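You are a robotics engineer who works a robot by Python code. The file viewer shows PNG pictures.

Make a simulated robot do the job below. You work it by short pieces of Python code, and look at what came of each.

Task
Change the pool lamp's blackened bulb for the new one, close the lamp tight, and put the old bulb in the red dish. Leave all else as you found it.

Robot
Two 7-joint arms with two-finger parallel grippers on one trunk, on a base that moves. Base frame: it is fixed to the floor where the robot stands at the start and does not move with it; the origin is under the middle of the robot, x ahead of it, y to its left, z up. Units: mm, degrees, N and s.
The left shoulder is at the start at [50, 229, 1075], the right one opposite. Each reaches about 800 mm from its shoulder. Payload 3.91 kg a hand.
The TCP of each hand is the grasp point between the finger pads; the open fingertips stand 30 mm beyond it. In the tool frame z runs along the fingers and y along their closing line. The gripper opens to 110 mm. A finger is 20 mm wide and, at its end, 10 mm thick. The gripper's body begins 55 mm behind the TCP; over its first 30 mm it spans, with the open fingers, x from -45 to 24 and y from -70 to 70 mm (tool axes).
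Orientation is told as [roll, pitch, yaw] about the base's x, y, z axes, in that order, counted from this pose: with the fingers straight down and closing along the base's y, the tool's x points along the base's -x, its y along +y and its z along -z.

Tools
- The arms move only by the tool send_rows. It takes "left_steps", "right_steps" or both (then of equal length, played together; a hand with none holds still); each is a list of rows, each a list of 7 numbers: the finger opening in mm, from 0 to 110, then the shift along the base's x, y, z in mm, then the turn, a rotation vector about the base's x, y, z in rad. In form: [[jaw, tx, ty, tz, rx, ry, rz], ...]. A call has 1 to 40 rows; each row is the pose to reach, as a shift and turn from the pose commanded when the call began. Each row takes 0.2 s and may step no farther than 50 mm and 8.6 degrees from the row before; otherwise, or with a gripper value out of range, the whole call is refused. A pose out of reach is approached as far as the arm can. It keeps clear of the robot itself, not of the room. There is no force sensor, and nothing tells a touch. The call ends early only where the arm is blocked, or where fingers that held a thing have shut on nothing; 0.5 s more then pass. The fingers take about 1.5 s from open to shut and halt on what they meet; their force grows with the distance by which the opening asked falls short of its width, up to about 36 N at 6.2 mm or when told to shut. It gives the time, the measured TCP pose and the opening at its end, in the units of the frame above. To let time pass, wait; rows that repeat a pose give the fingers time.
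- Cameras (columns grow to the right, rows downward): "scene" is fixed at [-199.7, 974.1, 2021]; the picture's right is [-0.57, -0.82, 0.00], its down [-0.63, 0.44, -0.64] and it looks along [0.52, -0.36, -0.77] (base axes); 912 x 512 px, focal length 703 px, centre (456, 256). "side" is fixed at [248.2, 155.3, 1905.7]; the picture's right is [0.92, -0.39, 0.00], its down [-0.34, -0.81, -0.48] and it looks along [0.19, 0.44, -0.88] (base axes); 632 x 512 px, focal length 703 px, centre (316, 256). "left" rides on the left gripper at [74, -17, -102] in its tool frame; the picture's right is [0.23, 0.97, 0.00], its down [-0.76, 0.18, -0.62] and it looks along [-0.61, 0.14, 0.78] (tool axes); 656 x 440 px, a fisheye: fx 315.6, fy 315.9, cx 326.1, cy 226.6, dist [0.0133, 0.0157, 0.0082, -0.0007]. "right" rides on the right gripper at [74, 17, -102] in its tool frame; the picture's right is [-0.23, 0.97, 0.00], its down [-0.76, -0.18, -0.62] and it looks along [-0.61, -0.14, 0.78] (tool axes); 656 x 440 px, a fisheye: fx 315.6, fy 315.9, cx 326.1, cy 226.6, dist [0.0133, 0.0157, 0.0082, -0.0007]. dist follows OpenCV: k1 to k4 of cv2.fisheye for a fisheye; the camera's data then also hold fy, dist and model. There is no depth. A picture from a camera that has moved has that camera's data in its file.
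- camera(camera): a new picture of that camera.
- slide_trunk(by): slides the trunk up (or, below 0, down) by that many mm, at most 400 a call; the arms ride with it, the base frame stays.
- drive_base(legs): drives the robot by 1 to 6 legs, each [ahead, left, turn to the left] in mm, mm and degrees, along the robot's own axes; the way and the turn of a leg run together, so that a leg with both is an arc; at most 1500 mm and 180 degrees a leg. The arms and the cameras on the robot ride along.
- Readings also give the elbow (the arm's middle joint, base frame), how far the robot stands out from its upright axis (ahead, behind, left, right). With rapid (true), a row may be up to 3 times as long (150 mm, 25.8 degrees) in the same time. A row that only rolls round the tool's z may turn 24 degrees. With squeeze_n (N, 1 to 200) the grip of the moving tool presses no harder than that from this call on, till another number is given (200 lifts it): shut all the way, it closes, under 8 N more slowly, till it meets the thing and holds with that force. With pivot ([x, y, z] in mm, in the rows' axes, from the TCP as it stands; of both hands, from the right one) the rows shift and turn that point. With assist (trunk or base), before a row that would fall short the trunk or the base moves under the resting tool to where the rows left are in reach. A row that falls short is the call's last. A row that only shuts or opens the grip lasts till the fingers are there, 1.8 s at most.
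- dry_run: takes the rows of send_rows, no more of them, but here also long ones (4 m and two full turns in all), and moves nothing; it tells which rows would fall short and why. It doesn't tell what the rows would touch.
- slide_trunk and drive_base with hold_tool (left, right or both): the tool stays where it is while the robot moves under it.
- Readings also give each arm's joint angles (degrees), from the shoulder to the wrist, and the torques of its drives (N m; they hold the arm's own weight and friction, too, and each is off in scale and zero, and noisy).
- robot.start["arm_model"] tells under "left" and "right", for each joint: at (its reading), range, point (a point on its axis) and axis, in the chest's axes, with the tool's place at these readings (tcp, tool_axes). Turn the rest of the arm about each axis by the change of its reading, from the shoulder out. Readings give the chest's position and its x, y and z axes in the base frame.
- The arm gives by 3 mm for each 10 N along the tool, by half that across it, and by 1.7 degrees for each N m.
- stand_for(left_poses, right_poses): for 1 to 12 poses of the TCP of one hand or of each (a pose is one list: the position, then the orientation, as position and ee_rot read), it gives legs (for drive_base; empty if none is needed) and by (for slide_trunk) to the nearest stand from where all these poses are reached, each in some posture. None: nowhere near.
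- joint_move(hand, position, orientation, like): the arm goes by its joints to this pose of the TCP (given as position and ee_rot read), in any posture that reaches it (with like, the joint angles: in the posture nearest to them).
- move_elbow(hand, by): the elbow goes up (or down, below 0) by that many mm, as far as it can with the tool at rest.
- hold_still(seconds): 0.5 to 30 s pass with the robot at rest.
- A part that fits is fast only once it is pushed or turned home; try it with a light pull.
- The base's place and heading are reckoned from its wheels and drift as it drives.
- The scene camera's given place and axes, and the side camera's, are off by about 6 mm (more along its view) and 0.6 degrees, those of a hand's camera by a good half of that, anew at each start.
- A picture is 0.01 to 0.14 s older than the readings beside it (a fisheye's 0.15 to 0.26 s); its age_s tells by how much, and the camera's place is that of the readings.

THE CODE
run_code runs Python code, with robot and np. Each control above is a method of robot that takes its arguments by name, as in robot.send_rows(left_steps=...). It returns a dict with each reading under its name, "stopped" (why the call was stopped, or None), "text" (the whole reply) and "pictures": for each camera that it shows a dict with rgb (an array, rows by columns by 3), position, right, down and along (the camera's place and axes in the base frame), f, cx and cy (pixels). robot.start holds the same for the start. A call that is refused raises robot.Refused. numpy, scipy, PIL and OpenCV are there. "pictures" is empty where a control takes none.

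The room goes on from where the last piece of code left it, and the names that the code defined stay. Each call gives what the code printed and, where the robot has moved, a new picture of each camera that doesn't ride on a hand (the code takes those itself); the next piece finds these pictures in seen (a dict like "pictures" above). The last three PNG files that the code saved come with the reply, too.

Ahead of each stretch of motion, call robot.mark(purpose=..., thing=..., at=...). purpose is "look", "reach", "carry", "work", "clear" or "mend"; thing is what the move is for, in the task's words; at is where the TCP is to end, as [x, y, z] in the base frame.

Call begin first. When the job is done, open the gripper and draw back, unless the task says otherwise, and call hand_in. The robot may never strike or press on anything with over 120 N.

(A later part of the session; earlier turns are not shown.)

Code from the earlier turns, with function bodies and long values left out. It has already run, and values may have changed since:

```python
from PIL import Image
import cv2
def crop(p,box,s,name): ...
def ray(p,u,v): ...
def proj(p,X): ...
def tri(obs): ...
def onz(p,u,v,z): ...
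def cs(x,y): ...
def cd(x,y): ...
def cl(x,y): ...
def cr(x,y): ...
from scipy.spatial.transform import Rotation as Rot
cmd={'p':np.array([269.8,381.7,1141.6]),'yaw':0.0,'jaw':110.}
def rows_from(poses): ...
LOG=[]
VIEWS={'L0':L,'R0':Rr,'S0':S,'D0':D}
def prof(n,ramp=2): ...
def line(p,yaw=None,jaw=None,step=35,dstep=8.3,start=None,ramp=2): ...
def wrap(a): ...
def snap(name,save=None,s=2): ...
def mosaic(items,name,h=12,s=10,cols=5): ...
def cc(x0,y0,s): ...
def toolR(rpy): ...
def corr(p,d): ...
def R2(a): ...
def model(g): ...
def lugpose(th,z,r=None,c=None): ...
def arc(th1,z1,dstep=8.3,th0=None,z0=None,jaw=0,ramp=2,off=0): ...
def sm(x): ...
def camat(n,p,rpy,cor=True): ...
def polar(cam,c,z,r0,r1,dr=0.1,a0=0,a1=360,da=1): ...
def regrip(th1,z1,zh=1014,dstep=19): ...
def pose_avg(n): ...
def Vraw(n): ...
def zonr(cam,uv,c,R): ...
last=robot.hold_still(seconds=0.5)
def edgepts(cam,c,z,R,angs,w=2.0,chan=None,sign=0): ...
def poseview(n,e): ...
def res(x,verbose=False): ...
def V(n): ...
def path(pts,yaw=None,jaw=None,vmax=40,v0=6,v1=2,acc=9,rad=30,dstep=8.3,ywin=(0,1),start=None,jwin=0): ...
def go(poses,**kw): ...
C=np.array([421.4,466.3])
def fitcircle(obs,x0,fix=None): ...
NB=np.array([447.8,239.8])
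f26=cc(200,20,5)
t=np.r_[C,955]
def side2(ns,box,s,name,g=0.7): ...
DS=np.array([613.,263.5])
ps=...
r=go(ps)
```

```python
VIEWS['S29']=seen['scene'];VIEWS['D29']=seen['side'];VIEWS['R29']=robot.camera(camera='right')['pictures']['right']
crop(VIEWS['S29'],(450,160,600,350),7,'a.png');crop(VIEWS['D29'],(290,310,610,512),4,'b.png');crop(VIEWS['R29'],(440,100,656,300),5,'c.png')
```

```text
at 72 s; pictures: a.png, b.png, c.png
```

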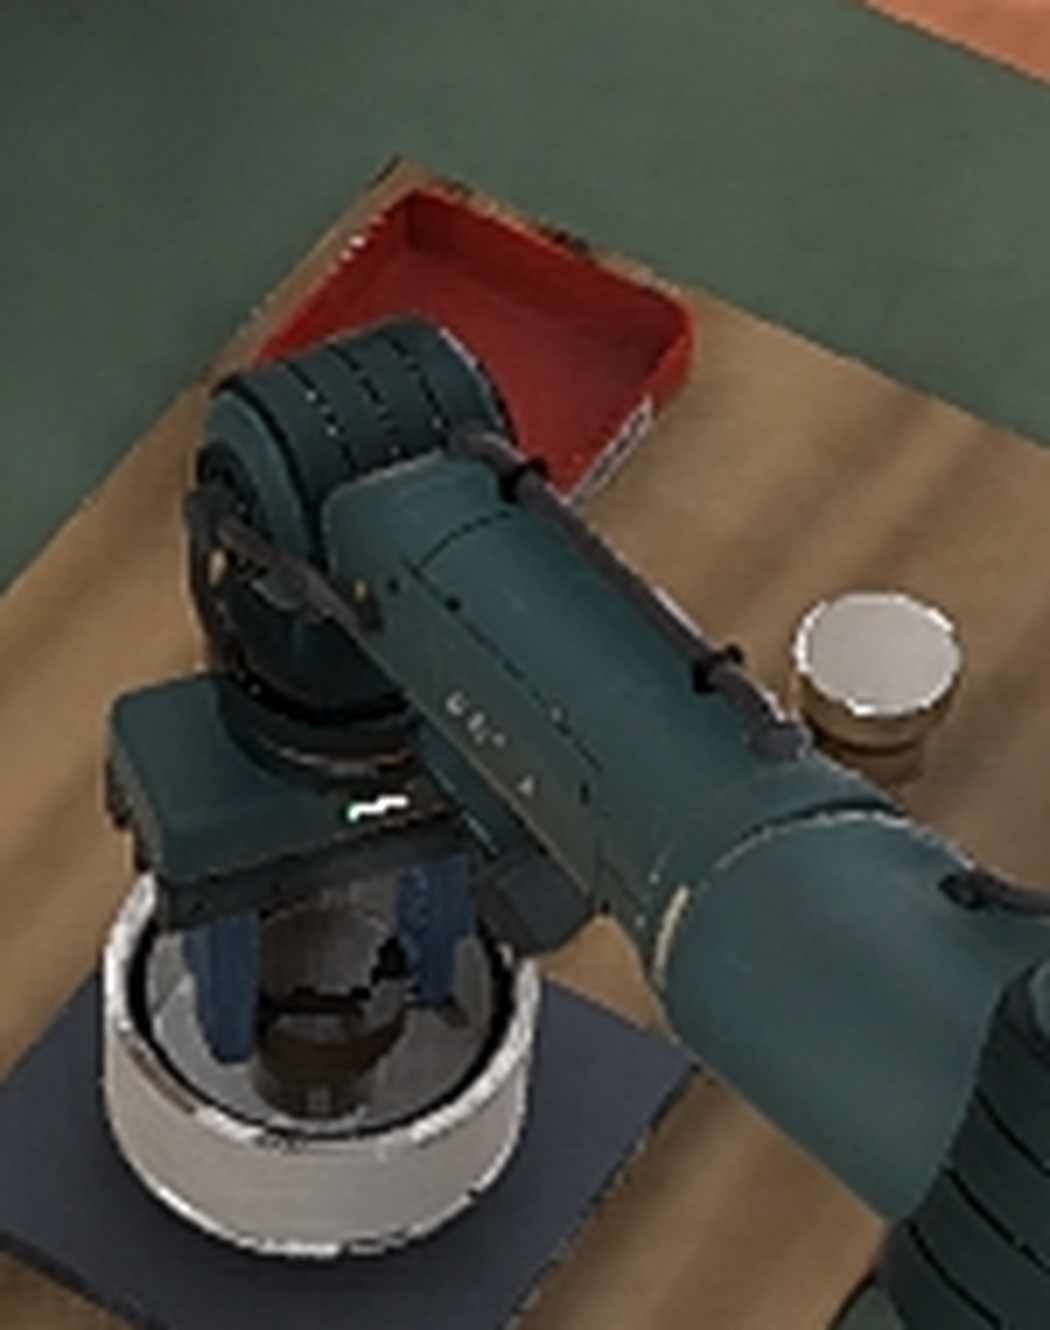

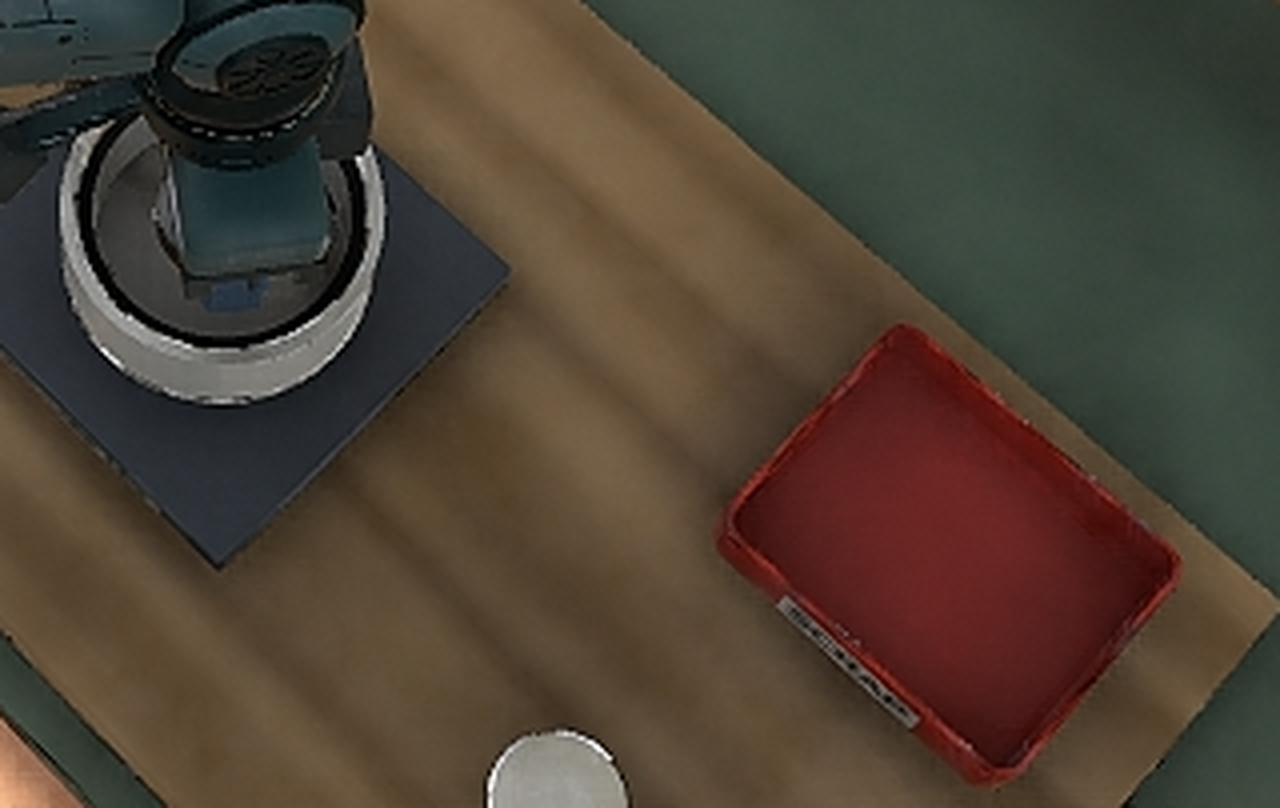

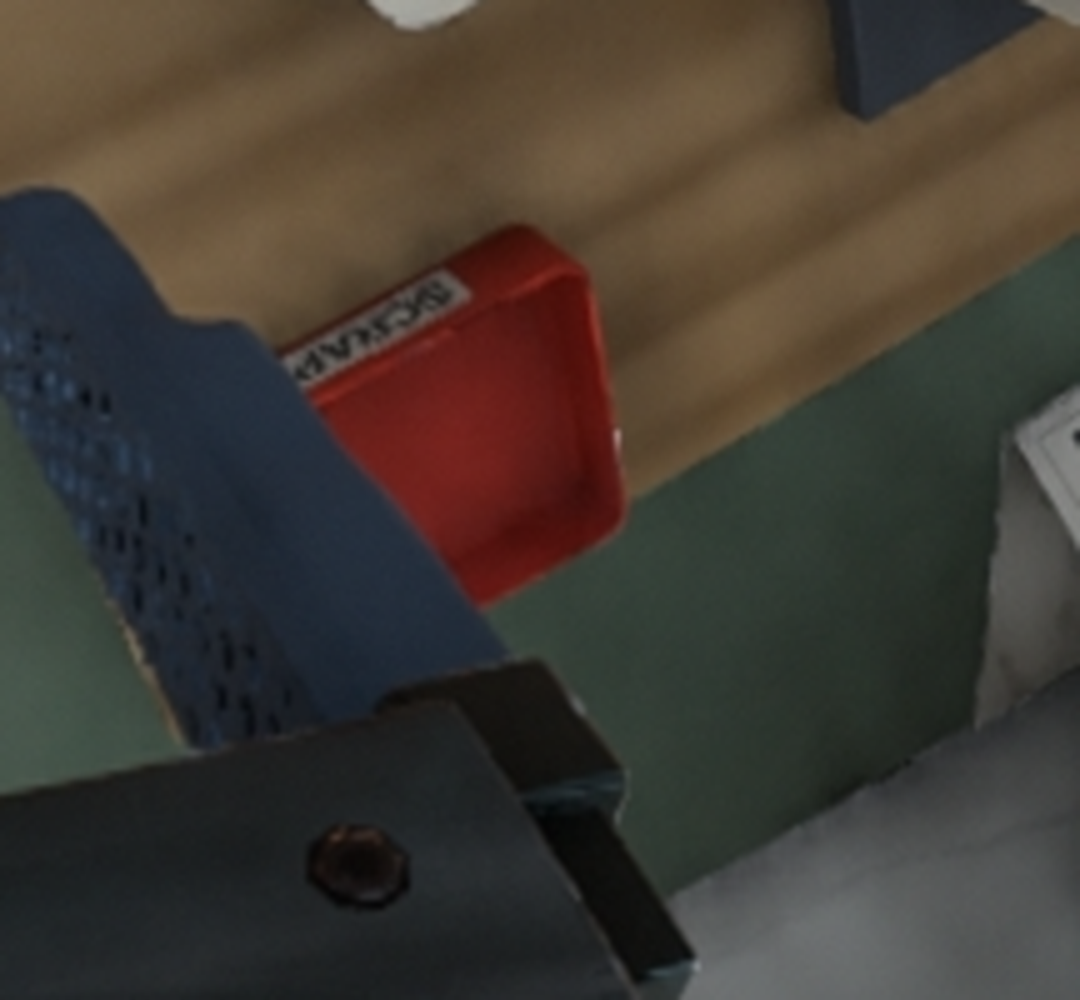

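```python
cmd['pitch']=0.
def Rp(y,pi):return Rot.from_euler('ZY',[y,pi],degrees=True)
def rows_from(poses):
    out=[]
    for q in poses:
        p,y,j=q[:3];pi=q[3] if len(q)>3 else cmd['pitch']
        rv=[0.,0.,float(np.radians(y-cmd['yaw']))] if pi==cmd['pitch'] else (Rp(y,pi)*Rp(cmd['yaw'],cmd['pitch']).inv()).as_rotvec().tolist()
        out.append([float(j),*(np.array(p,float)-cmd['p']).tolist(),*rv])
    return out
def go(poses,**kw):
    global last
    d=robot.dry_run(left_steps=rows_from(poses))
    if 'every row is in reach' not in d['text']: raise RuntimeError(d['text'])
    r=robot.send_rows(left_steps=rows_from(poses),**kw);last=r
    q=poses[-1];cmd.update(p=np.array(q[0],float),yaw=float(q[1]),jaw=float(q[2]))
    if len(q)>3:cmd['pitch']=float(q[3])
    e=np.array(r['left_position'])-cmd['p']
    print('t',r['time'],'pos',r['left_position'],'err',e.round(1),'rot',r['left_ee_rot'],'dyaw',round(wrap(r['left_ee_rot'][2]-cmd['yaw']),1),'jaw',r['left_gripper_width'],'stopped',r['stopped'])
    print('   q',r['left_joint angles'],'tau',r['left_joint torques'])
    LOG.append((dict(cmd),{k:v for k,v in r.items() if k!='pictures'}))
    if 'out of reach' in r['text'] or r['stopped']:
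        cmd['p']=np.array(r['left_position']);cmd['yaw']+=wrap(r['left_ee_rot'][2]-cmd['yaw']);raise RuntimeError(r['text'])
    return r
def withpitch(ps,p1,win):
    s=np.r_[0,np.cumsum(np.linalg.norm(np.diff([cmd['p']]+[p[0] for p in ps],axis=0),axis=1))];s=s[1:]/s[-1]
    return [(*p[:3],cmd['pitch']+(p1-cmd['pitch'])*float(sm((k-win[0])/(win[1]-win[0])))) for p,k in zip(ps,s)]
def dishpath(foot,pi,z):
    T=np.array(foot)-(Rp(-15,pi).apply([0,0,-52]))[:2]
    return withpitch(path([np.r_[C,1024],np.r_[C*.5+T*.5,1018],np.r_[T,985],np.r_[T,z]],yaw=-15,rad=[(22,35),(50,50),(50,30)],v0=4,acc=7,v1=2,vmax=36),pi,(0.25,0.8))
for foot in[(602,279),(608,273)]:
  for pi in(0,-4,-6,-8,-10,-12):
    print(foot,pi,robot.dry_run(left_steps=rows_from(dishpath(foot,pi,910)))['text'][:150])
```

```text
(602, 279) 0 left hand would fall short: row 12, 13, 14, 15, 16, 17, 18 (row 12: joint 1, 2 at its end (1 is at the shoulder); short by 11.0 mm and 0.0 degrees; an
(602, 279) -4 left hand would fall short: row 14, 15, 16, 17, 18 (row 14: joint 1, 2 at its end (1 is at the shoulder); short by 20.0 mm and 0.0 degrees; another po
(602, 279) -6 every row is in reach
(602, 279) -8 every row is in reach
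(602, 279) -10 every row is in reach
(602, 279) -12 every row is in reach
(608, 273) 0 left hand would fall short: row 12, 13, 14, 15, 16, 17, 18 (row 12: joint 1, 2 at its end (1 is at the shoulder); short by 18.0 mm and 0.0 degrees; an
(608, 273) -4 left hand would fall short: row 13, 14, 15, 16, 17, 18 (row 13: joint 1, 2 at its end (1 is at the shoulder); short by 18.0 mm and 0.0 degrees; anothe
(608, 273) -6 left hand would fall short: row 14, 15, 16, 17, 18 (row 14: joint 1, 2 at its end (1 is at the shoulder); short by 11.0 mm and 0.0 degrees; another po
(608, 273) -8 every row is in reach
(608, 273) -10 every row is in reach
(608, 273) -12 every row is in reach
at 72 s; pictures: scene, side
```

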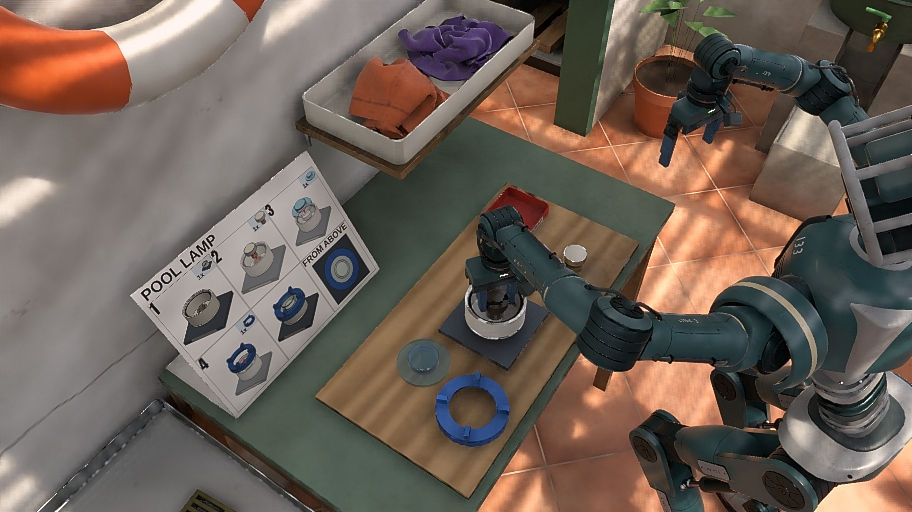

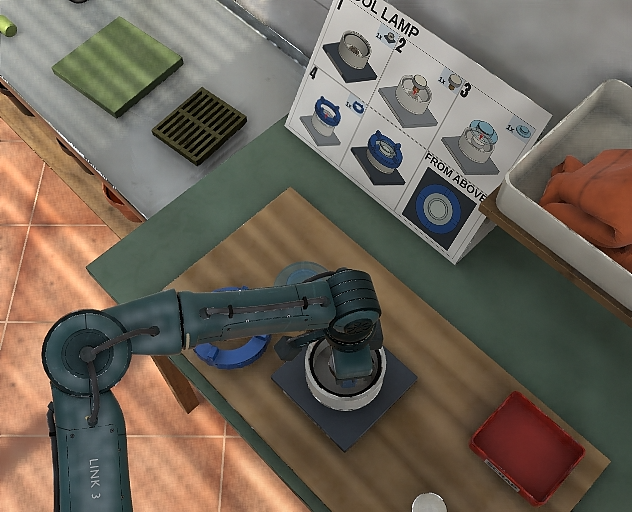

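```python
ps=dishpath((606,276),-8,934)
robot.mark(purpose='carry',thing="old bulb",at=[*ps[-1][0][:2],919])
r=go(ps);snap('L29','a.png');print(pose_avg('L29')[0]-cmd['p'])
for k,n in(('scene','S29'),('side','D29'),('right','R29')):VIEWS[n]=robot.camera(camera=k)['pictures'][k]
crop(VIEWS['D29'],(290,310,610,512),4,'b.png');crop(VIEWS['R29'],(440,100,656,300),5,'c.png')
```

```text
t 75.7 pos [599.7, 277.1, 935.1] err [ 0.7 -0.8  1.1] rot [-0.3, -8.2, -14.8] dyaw 0.2 jaw 46.4 stopped None
   q [-64.3, 146.6, 50.8, 67.7, 118.5, -69.3, 8.9] tau [15.92, 1.73, 5.64, -2.73, 0.0, 0.16, 0.2]
[ 0.27338141 -0.83117449  0.82120333]
at 76 s; pictures: scene, side, a.png, b.png, c.png
```

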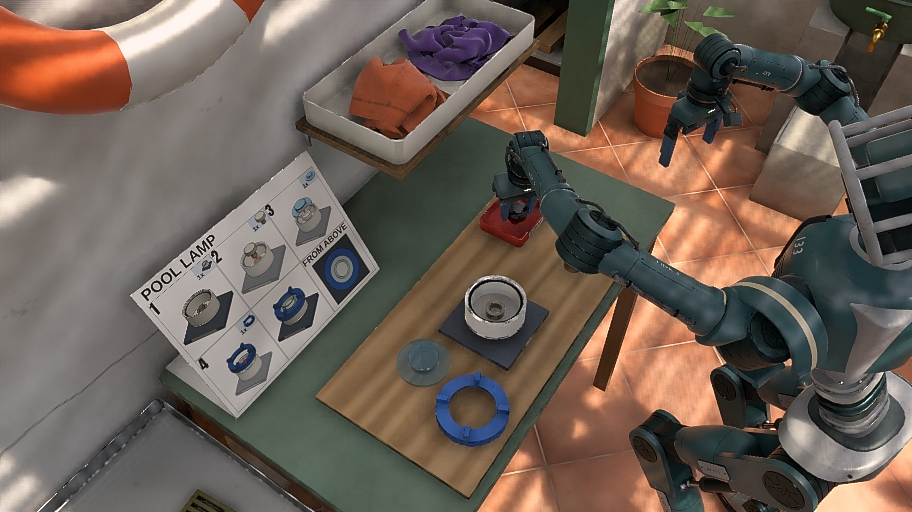

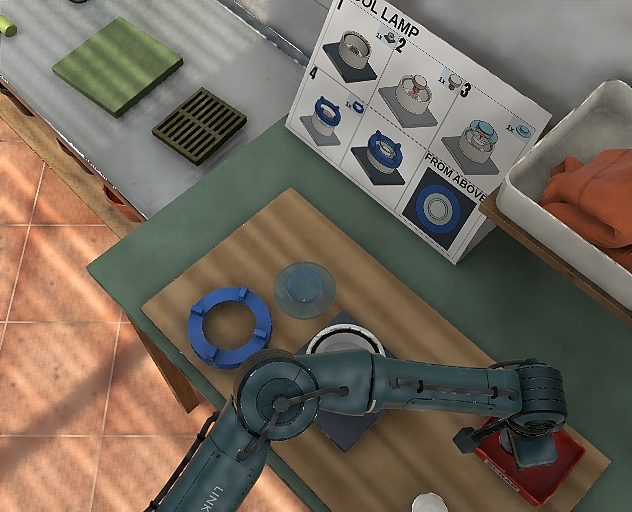

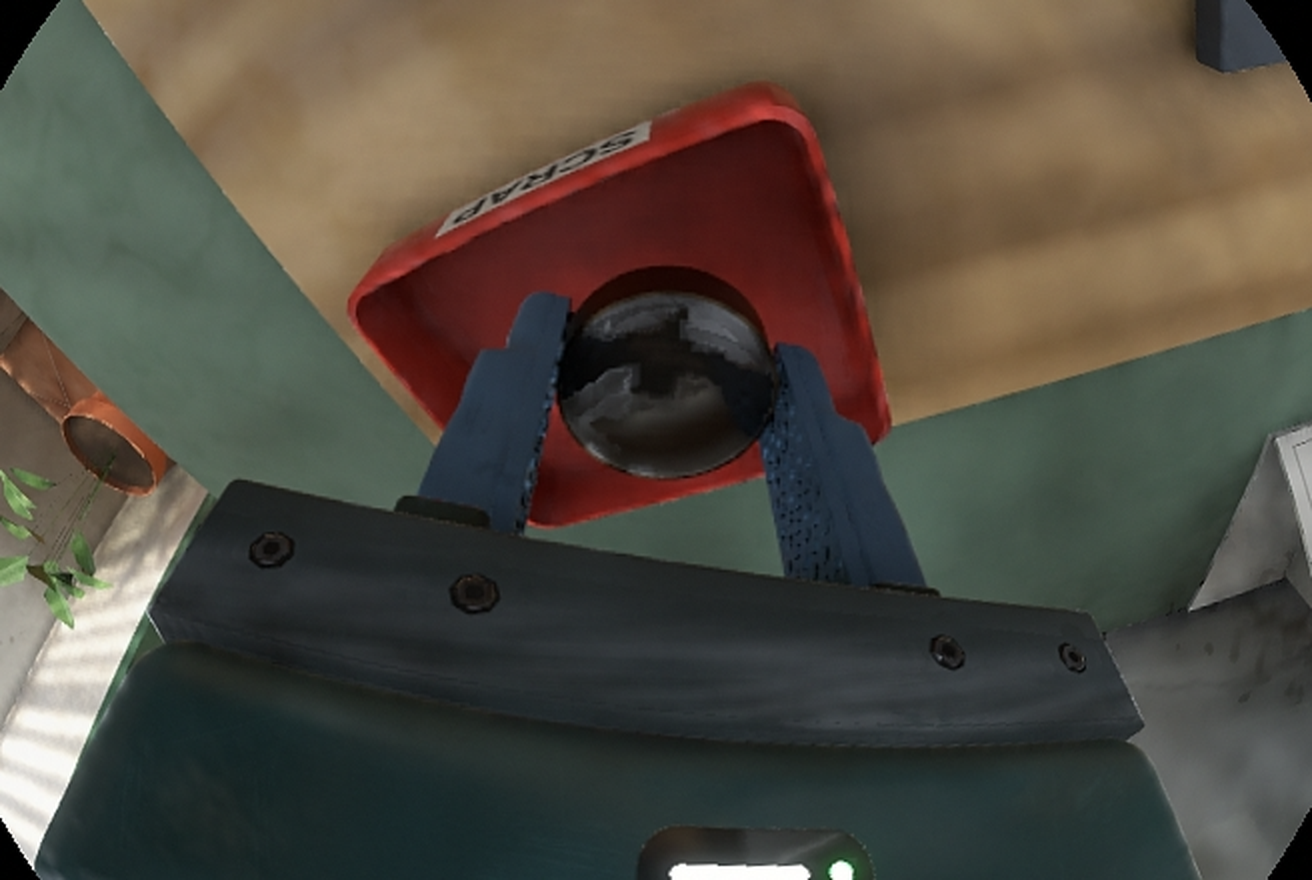

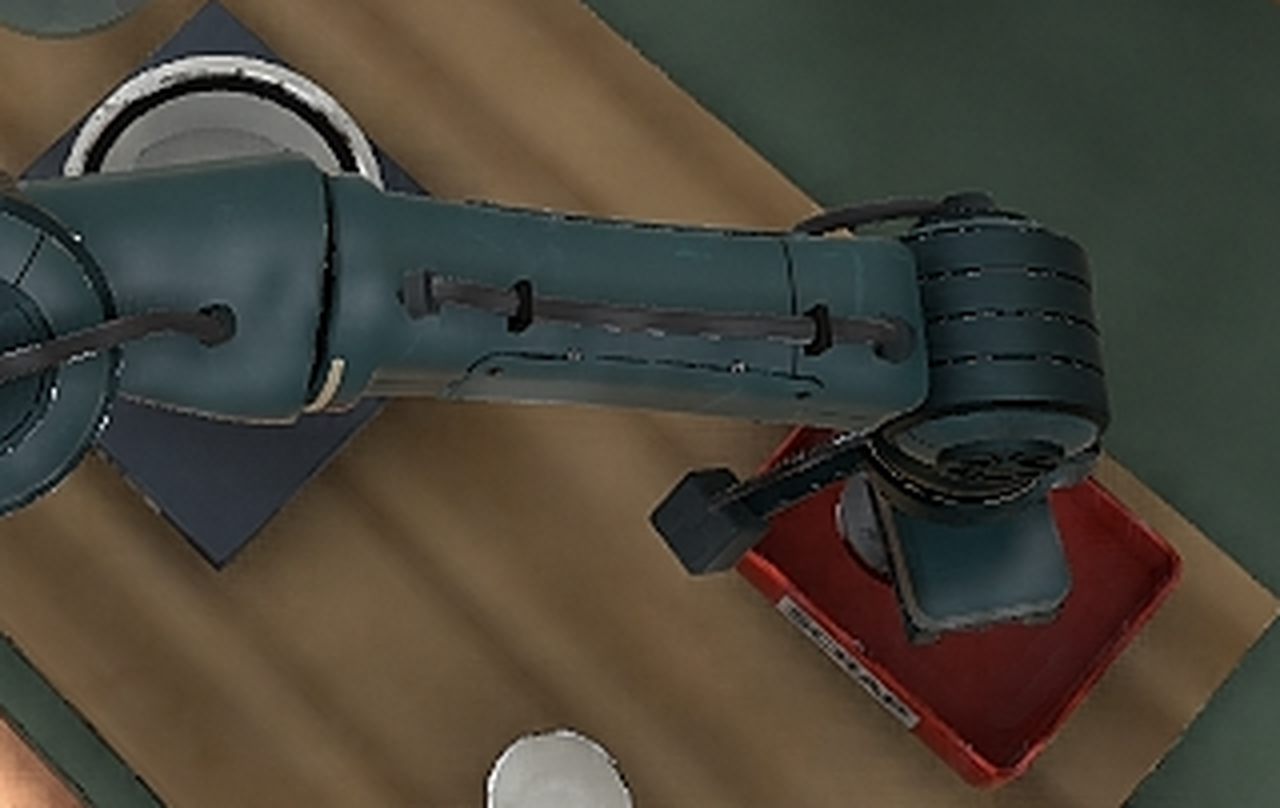

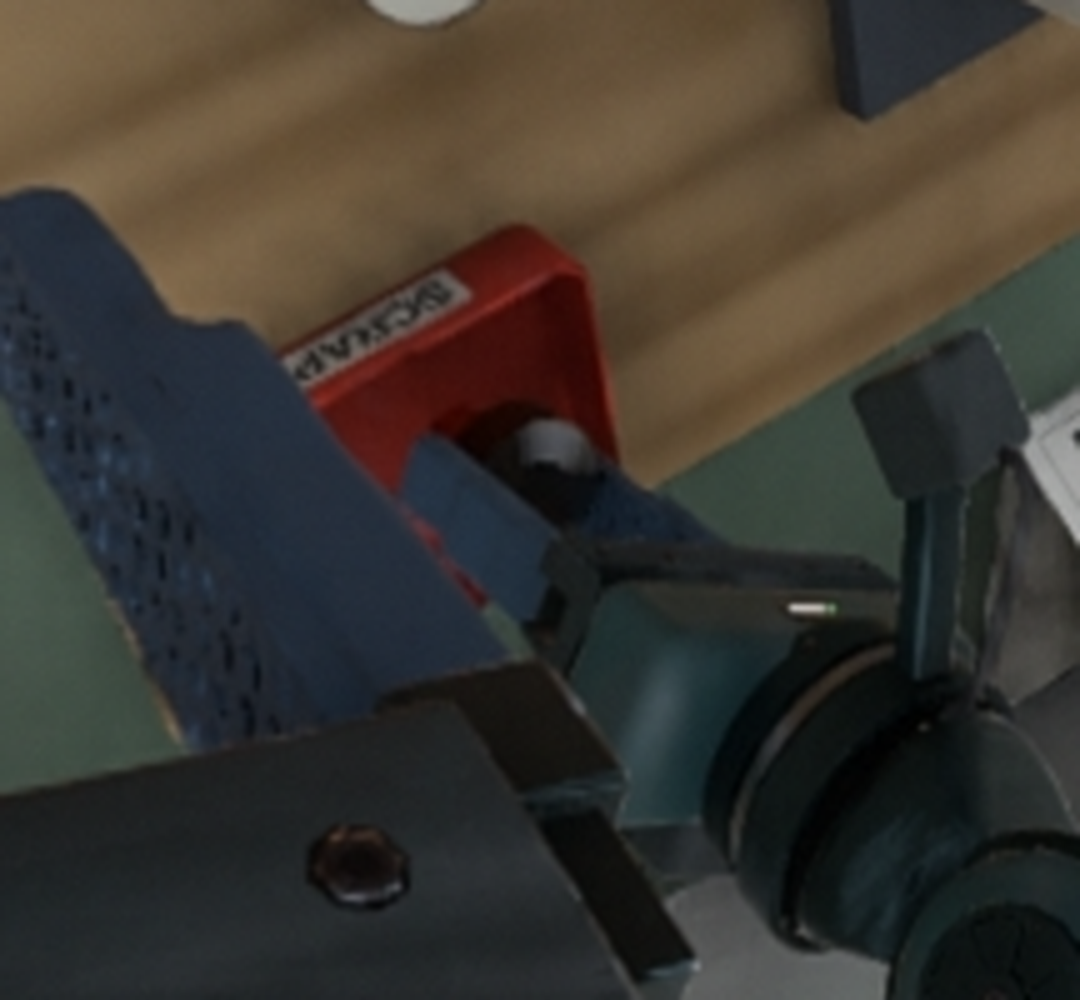

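```python
def overlay(n,box,s,circs,name,g=0.6):
    cam=V(n);im=np.array(Image.fromarray(cam['rgb']).crop(box).resize(((box[2]-box[0])*s,(box[3]-box[1])*s),Image.LANCZOS))
    im=((im/255.)**g*255).astype('u1');raw=im.copy()
    a=np.radians(np.arange(0,360,8))
    for c,R_,rad,col in circs:
        uv=proj(cam,np.array(c)+(np.c_[np.cos(a),np.sin(a),0*a]*rad)@np.array(R_).T)
        for u,v in uv:cv2.circle(im,(int(round((u-box[0]+.5)*s-.5)),int(round((v-box[1]+.5)*s-.5))),1,col,-1)
    Image.fromarray(np.hstack([raw,im])).save(name)
p,R=pose_avg('L29');I3=np.eye(3);Y=(255,255,0);Gn=(0,255,0);Cy=(0,255,255)
overlay('R29',(515,165,575,225),11,[(p+R@[0,0,14],R,23.5,Y),(p+R@[0,0,26],R,23.5,Gn),(p+R@[0,0,52],R,10,Cy)],'a.png',0.5)
overlay('S29',(462,270,530,342),10,[(np.r_[C,918],I3,17,Y),(np.r_[C,902.5],I3,17,Gn)],'b.png',0.9)
f27=cc(265,105,5)
print(fitcircle({'L27':[f27(*a) for a in[(66,440),(340,205),(622,430),(345,677),(135,590),(530,605)]]},[421,466,943,24],{3:23.6}))
print(zonr(V('L27'),f27(345,138),C,23.6),np.linalg.norm(onz(V('L27'),*f27(345,88),902.5)[:2]-C))
```

```text
(array([421.2, 464.9, 941.3,  23.6]), 0.66)
[397.8 465.7 926.5] 19.707674078095547
at 76 s; pictures: a.png, b.png
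```

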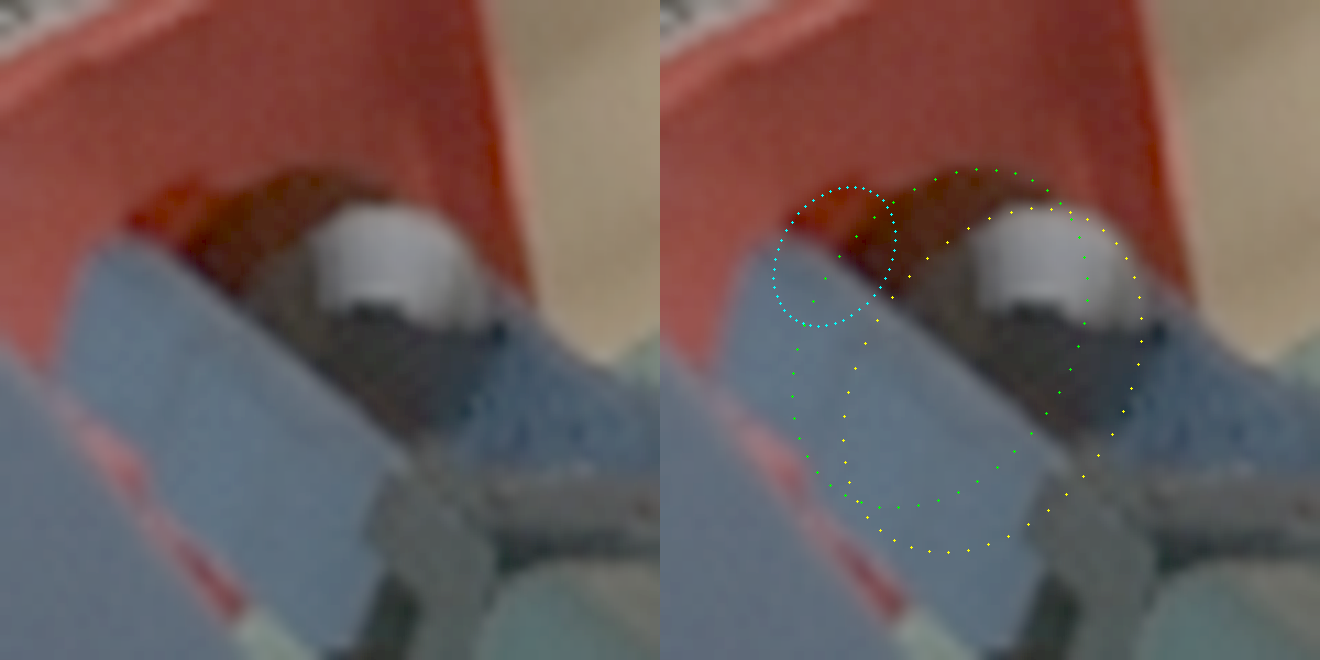

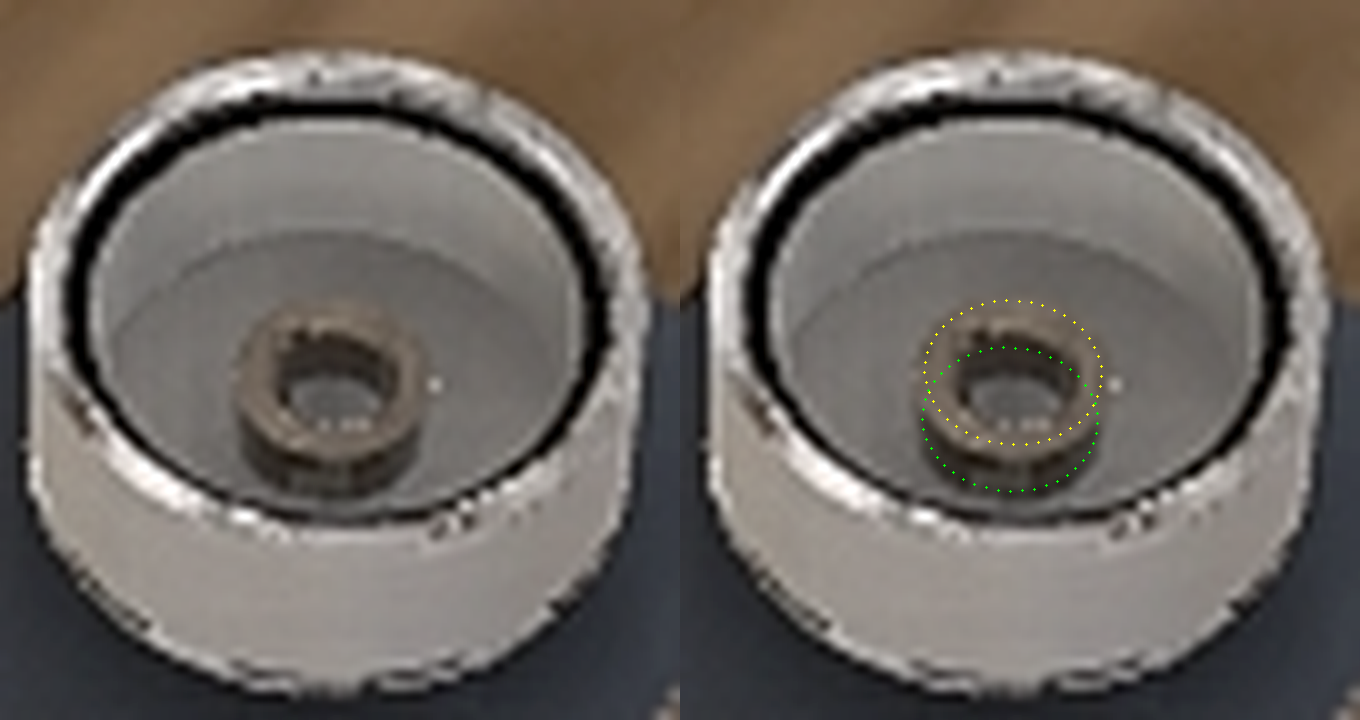

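```python
t=np.r_[cmd['p'][:2],918.3]
robot.mark(purpose='carry',thing="old bulb",at=t.tolist())
r=go(path([t],v0=7,acc=5,v1=3));snap('L30');print(pose_avg('L30')[0]-cmd['p'])
side2(['L29','L30'],(265,105,405,255),5,'a.png')
```

```text
t 76.8 pos [598.2, 277.0, 921.0] err [-0.8 -0.9  2.7] rot [-0.3, -8.3, -14.8] dyaw 0.2 jaw 46.4 stopped None
   q [-65.4, 146.4, 50.3, 68.5, 117.9, -67.5, 9.4] tau [15.07, 1.21, 4.76, -2.38, 0.04, -0.06, 0.11]
[-0.62612958 -0.13266963  2.4127129 ]
at 77 s; pictures: scene, side, a.png
```

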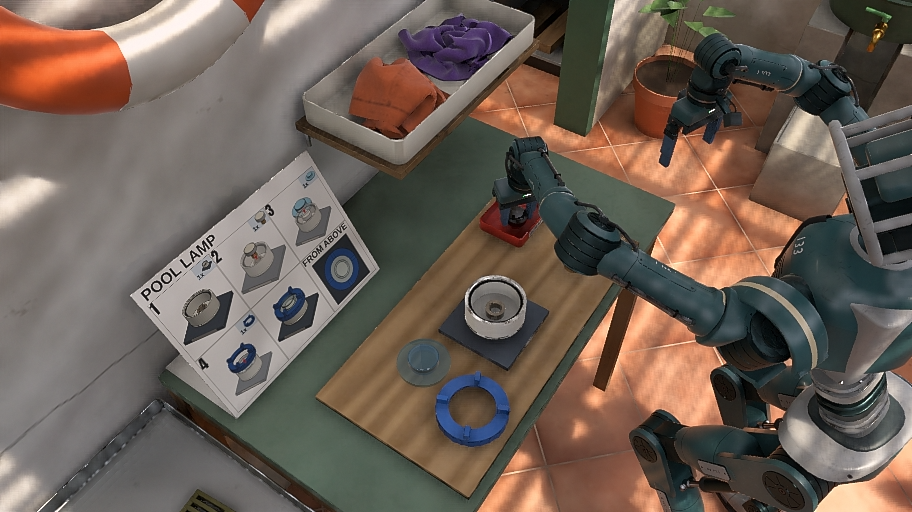

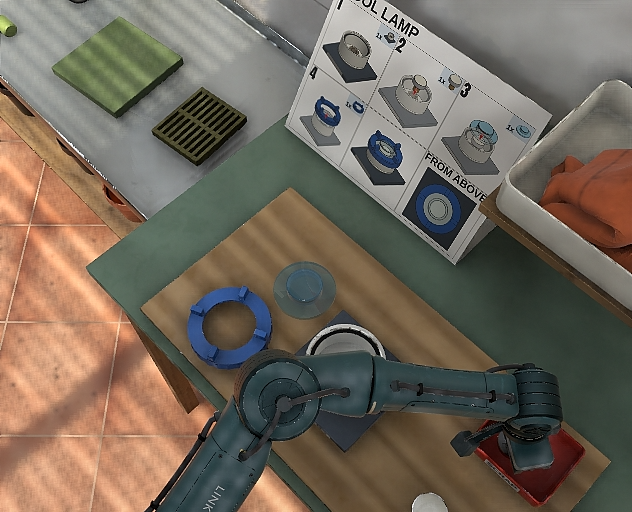

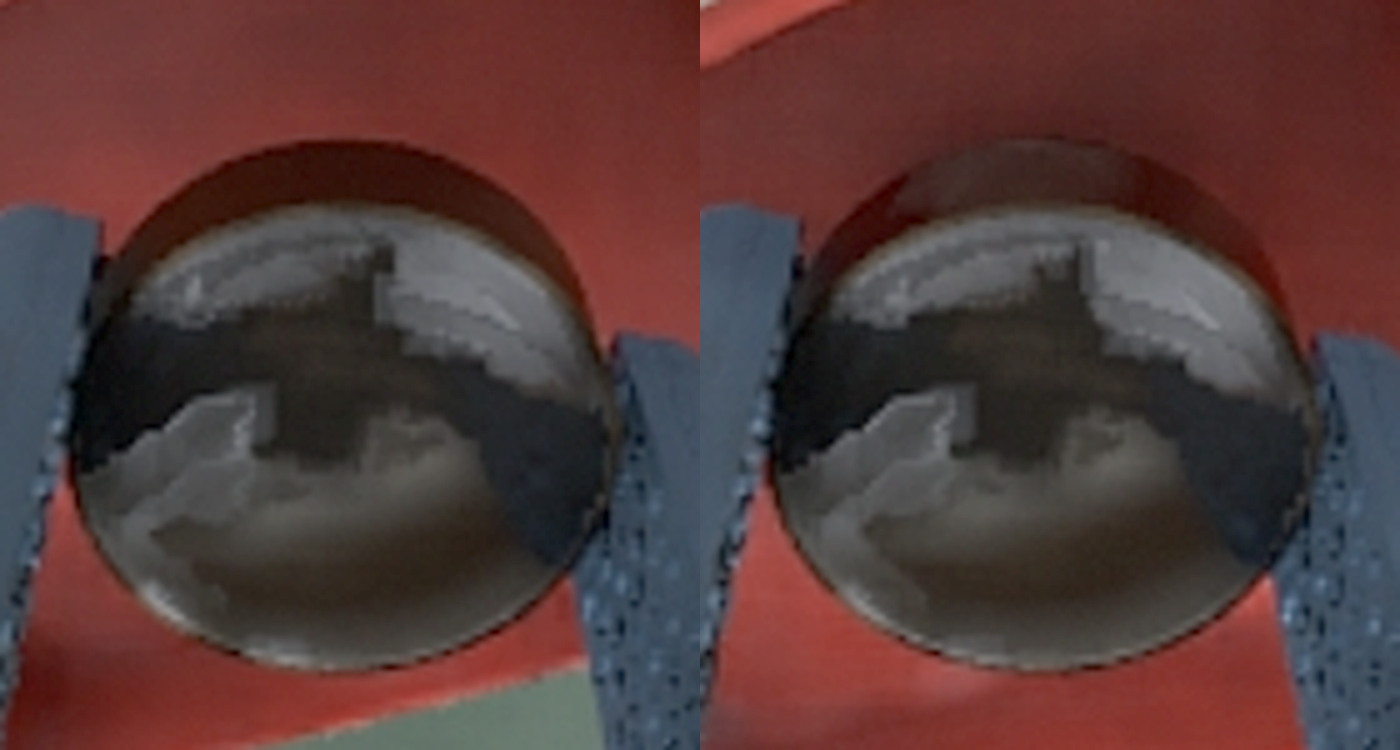

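```python
p0=cmd['p'].copy()
robot.mark(purpose='clear',thing="old bulb",at=(p0+[-6,2,45]).tolist())
go([(p0,-15,62)])
robot.mark(purpose='reach',thing="new bulb",at=[*NB,916])
ps=withpitch(path([p0+[-8,2,58],np.r_[NB,978],np.r_[NB,942]],rad=[(30,45),(45,25)],v0=7,acc=9,v1=1.2,vmax=36),0,(0.2,0.8))
r=go(ps);snap('L31','a.png');print(pose_avg('L31')[0]-cmd['p'])
crop(VIEWS['L31'],(265,90,405,230),7,'b.png')
```

```text
t 77.5 pos [598.7, 278.0, 919.3] err [-0.3  0.1  1. ] rot [-0.3, -8.3, -14.7] dyaw 0.3 jaw 61.9 stopped None
   q [-65.5, 146.3, 50.3, 68.6, 117.9, -67.3, 9.5] tau [16.19, 1.42, 5.85, -2.65, 0.07, 0.03, 0.11]
t 80.4 pos [446.6, 238.4, 941.7] err [-1.2 -1.4 -0.3] rot [-0.1, -0.1, -14.9] dyaw 0.1 jaw 61.9 stopped None
   q [-49.0, 136.0, 46.4, 105.5, 115.1, -71.9, 31.4] tau [11.57, 3.57, 6.3, -2.85, 0.13, 0.01, 0.17]
[-0.63351187 -1.041553    0.07623149]
at 80 s; pictures: scene, side, a.png, b.png
```

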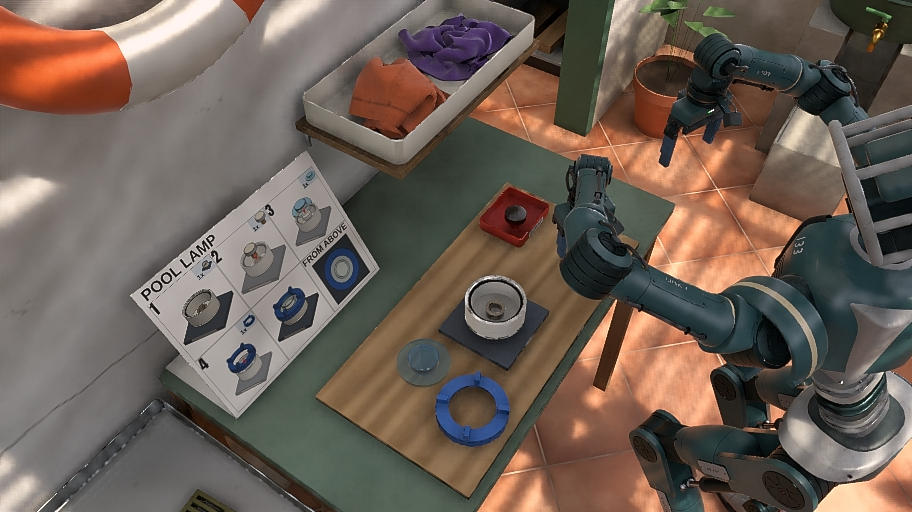

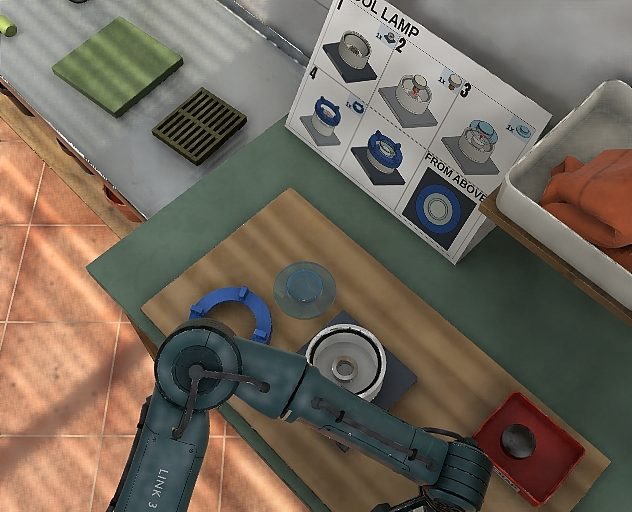

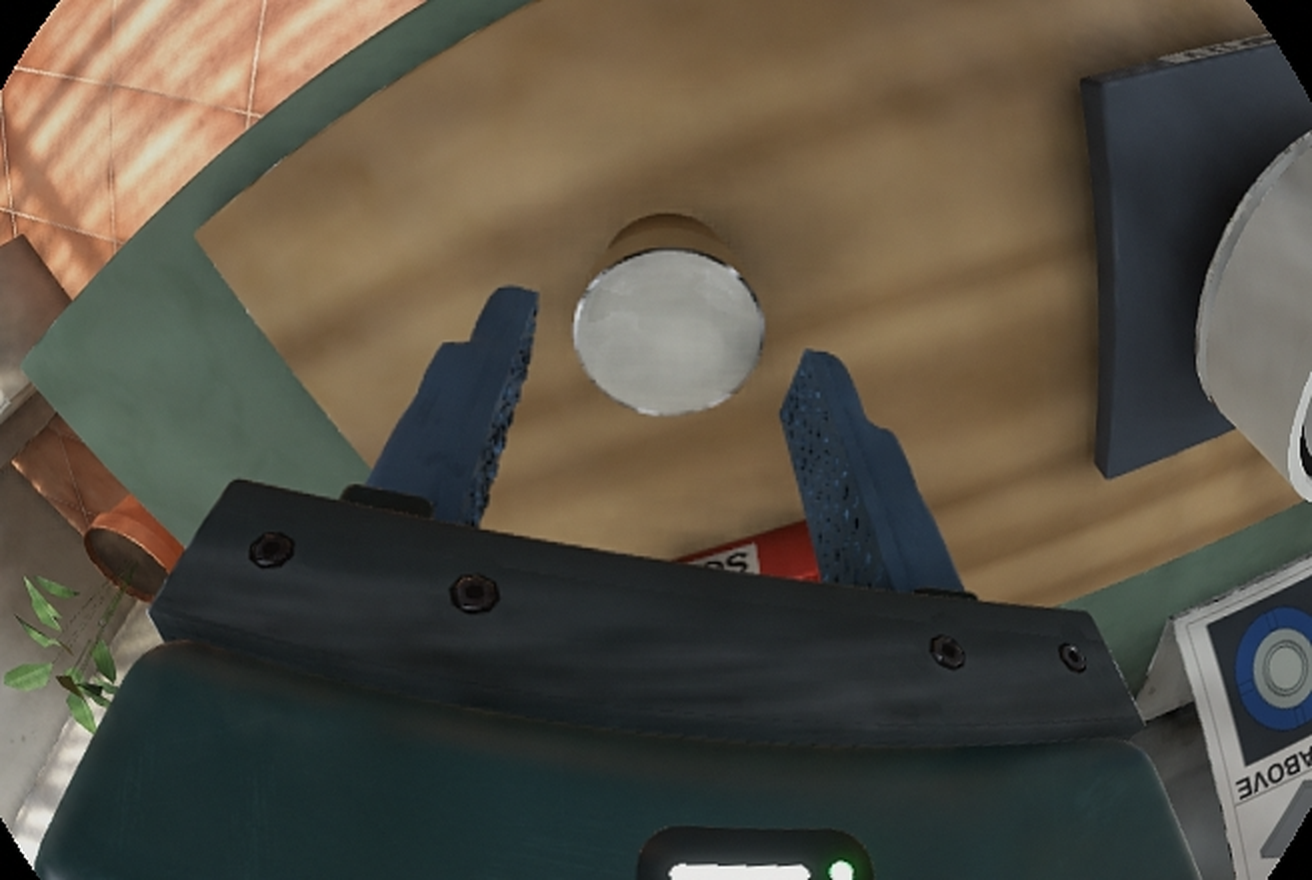

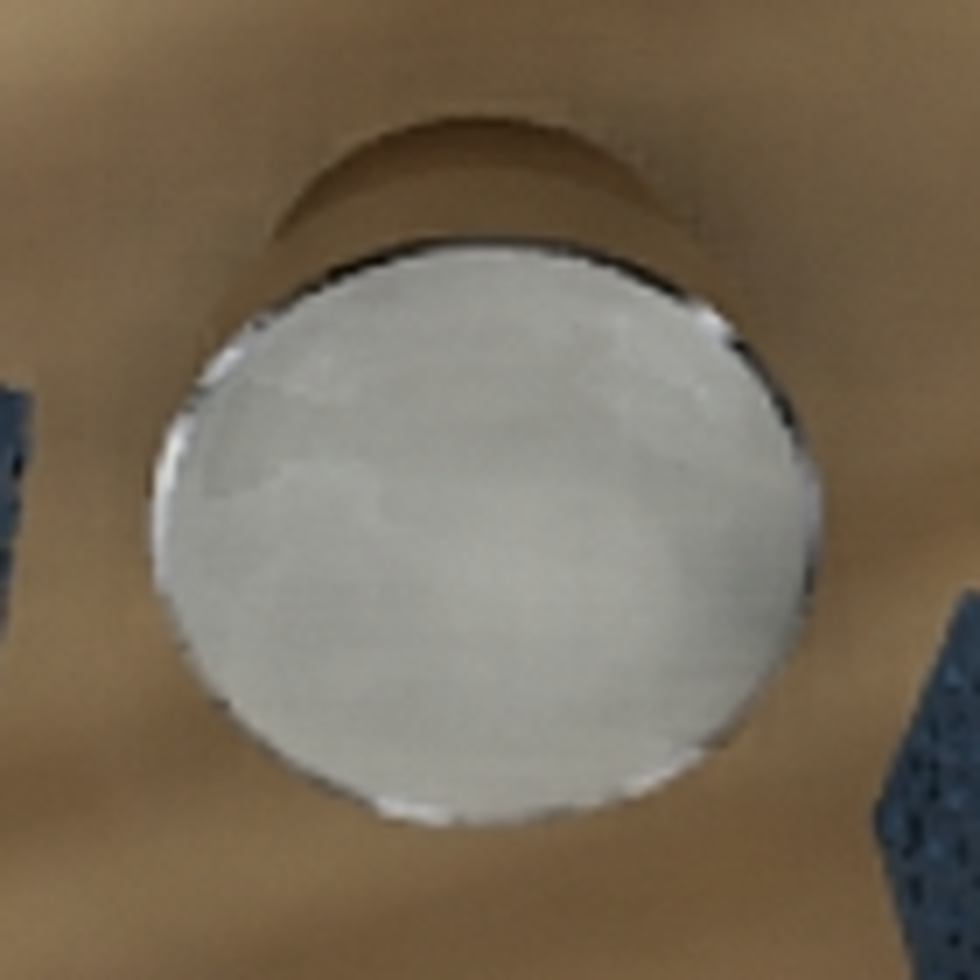

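```python
VIEWS['S31']=seen['scene'];VIEWS['D31']=seen['side']
f31=cc(265,90,7)
pts=[f31(*a) for a in[(150,520),(480,238),(822,520),(470,828),(240,730),(745,722),(255,322),(735,335)]]
print(fitcircle({'L31':pts},[447,240,902,24],{3:23.8}),fitcircle({'L31':pts},[447,240,902,24],{2:902.3}),pose_avg('L31')[0])
print('old',fitcircle({'L26':[f26(*a) for a in[(436,740),(670,526),(908,730),(670,947),(500,890),(840,890)]]},[421,466,943,24],{2:941.3}),pose_avg('L26')[0])
c=fitcircle({'L31':pts},[447,240,902,24],{2:902.3})[0]
t=np.r_[cmd['p'][:2]+(c[:2]-pose_avg('L31')[0][:2])-[0.7,0.3],916.0];print(t)
robot.mark(purpose='reach',thing="new bulb",at=t.tolist())
r=go(path([t],v0=8,acc=6,v1=3)+[(t,-15,0)]);snap('L32');print(pose_avg('L32')[0])
side2(['L27','L32'],(265,105,405,255),5,'a.png')
crop(VIEWS['D31'],(290,310,400,420),9,'b.png')
```

```text
(array([448.2, 239.5, 901.5,  23.8]), 0.24) (array([447.8, 239.5, 902.3,  23.7]), 0.24) [447.16648813 238.758447   942.07623149]
old (array([422.7, 467. , 941.3,  24. ]), 0.49) [420.35133245 466.14983813 982.83360197]
[447.73351187 240.241553   916.        ]
t 82.8 pos [446.7, 239.4, 917.3] err [-1.  -0.8  1.3] rot [0.0, -0.1, -14.9] dyaw 0.1 jaw 46.7 stopped None
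   q [-51.5, 136.1, 44.9, 106.3, 112.8, -68.4, 32.3] tau [12.1, 3.06, 6.14, -2.36, 0.05, -0.01, 0.19]
[447.19034641 239.86795949 916.9145341 ]
at 83 s; pictures: scene, side, a.png, b.png
```

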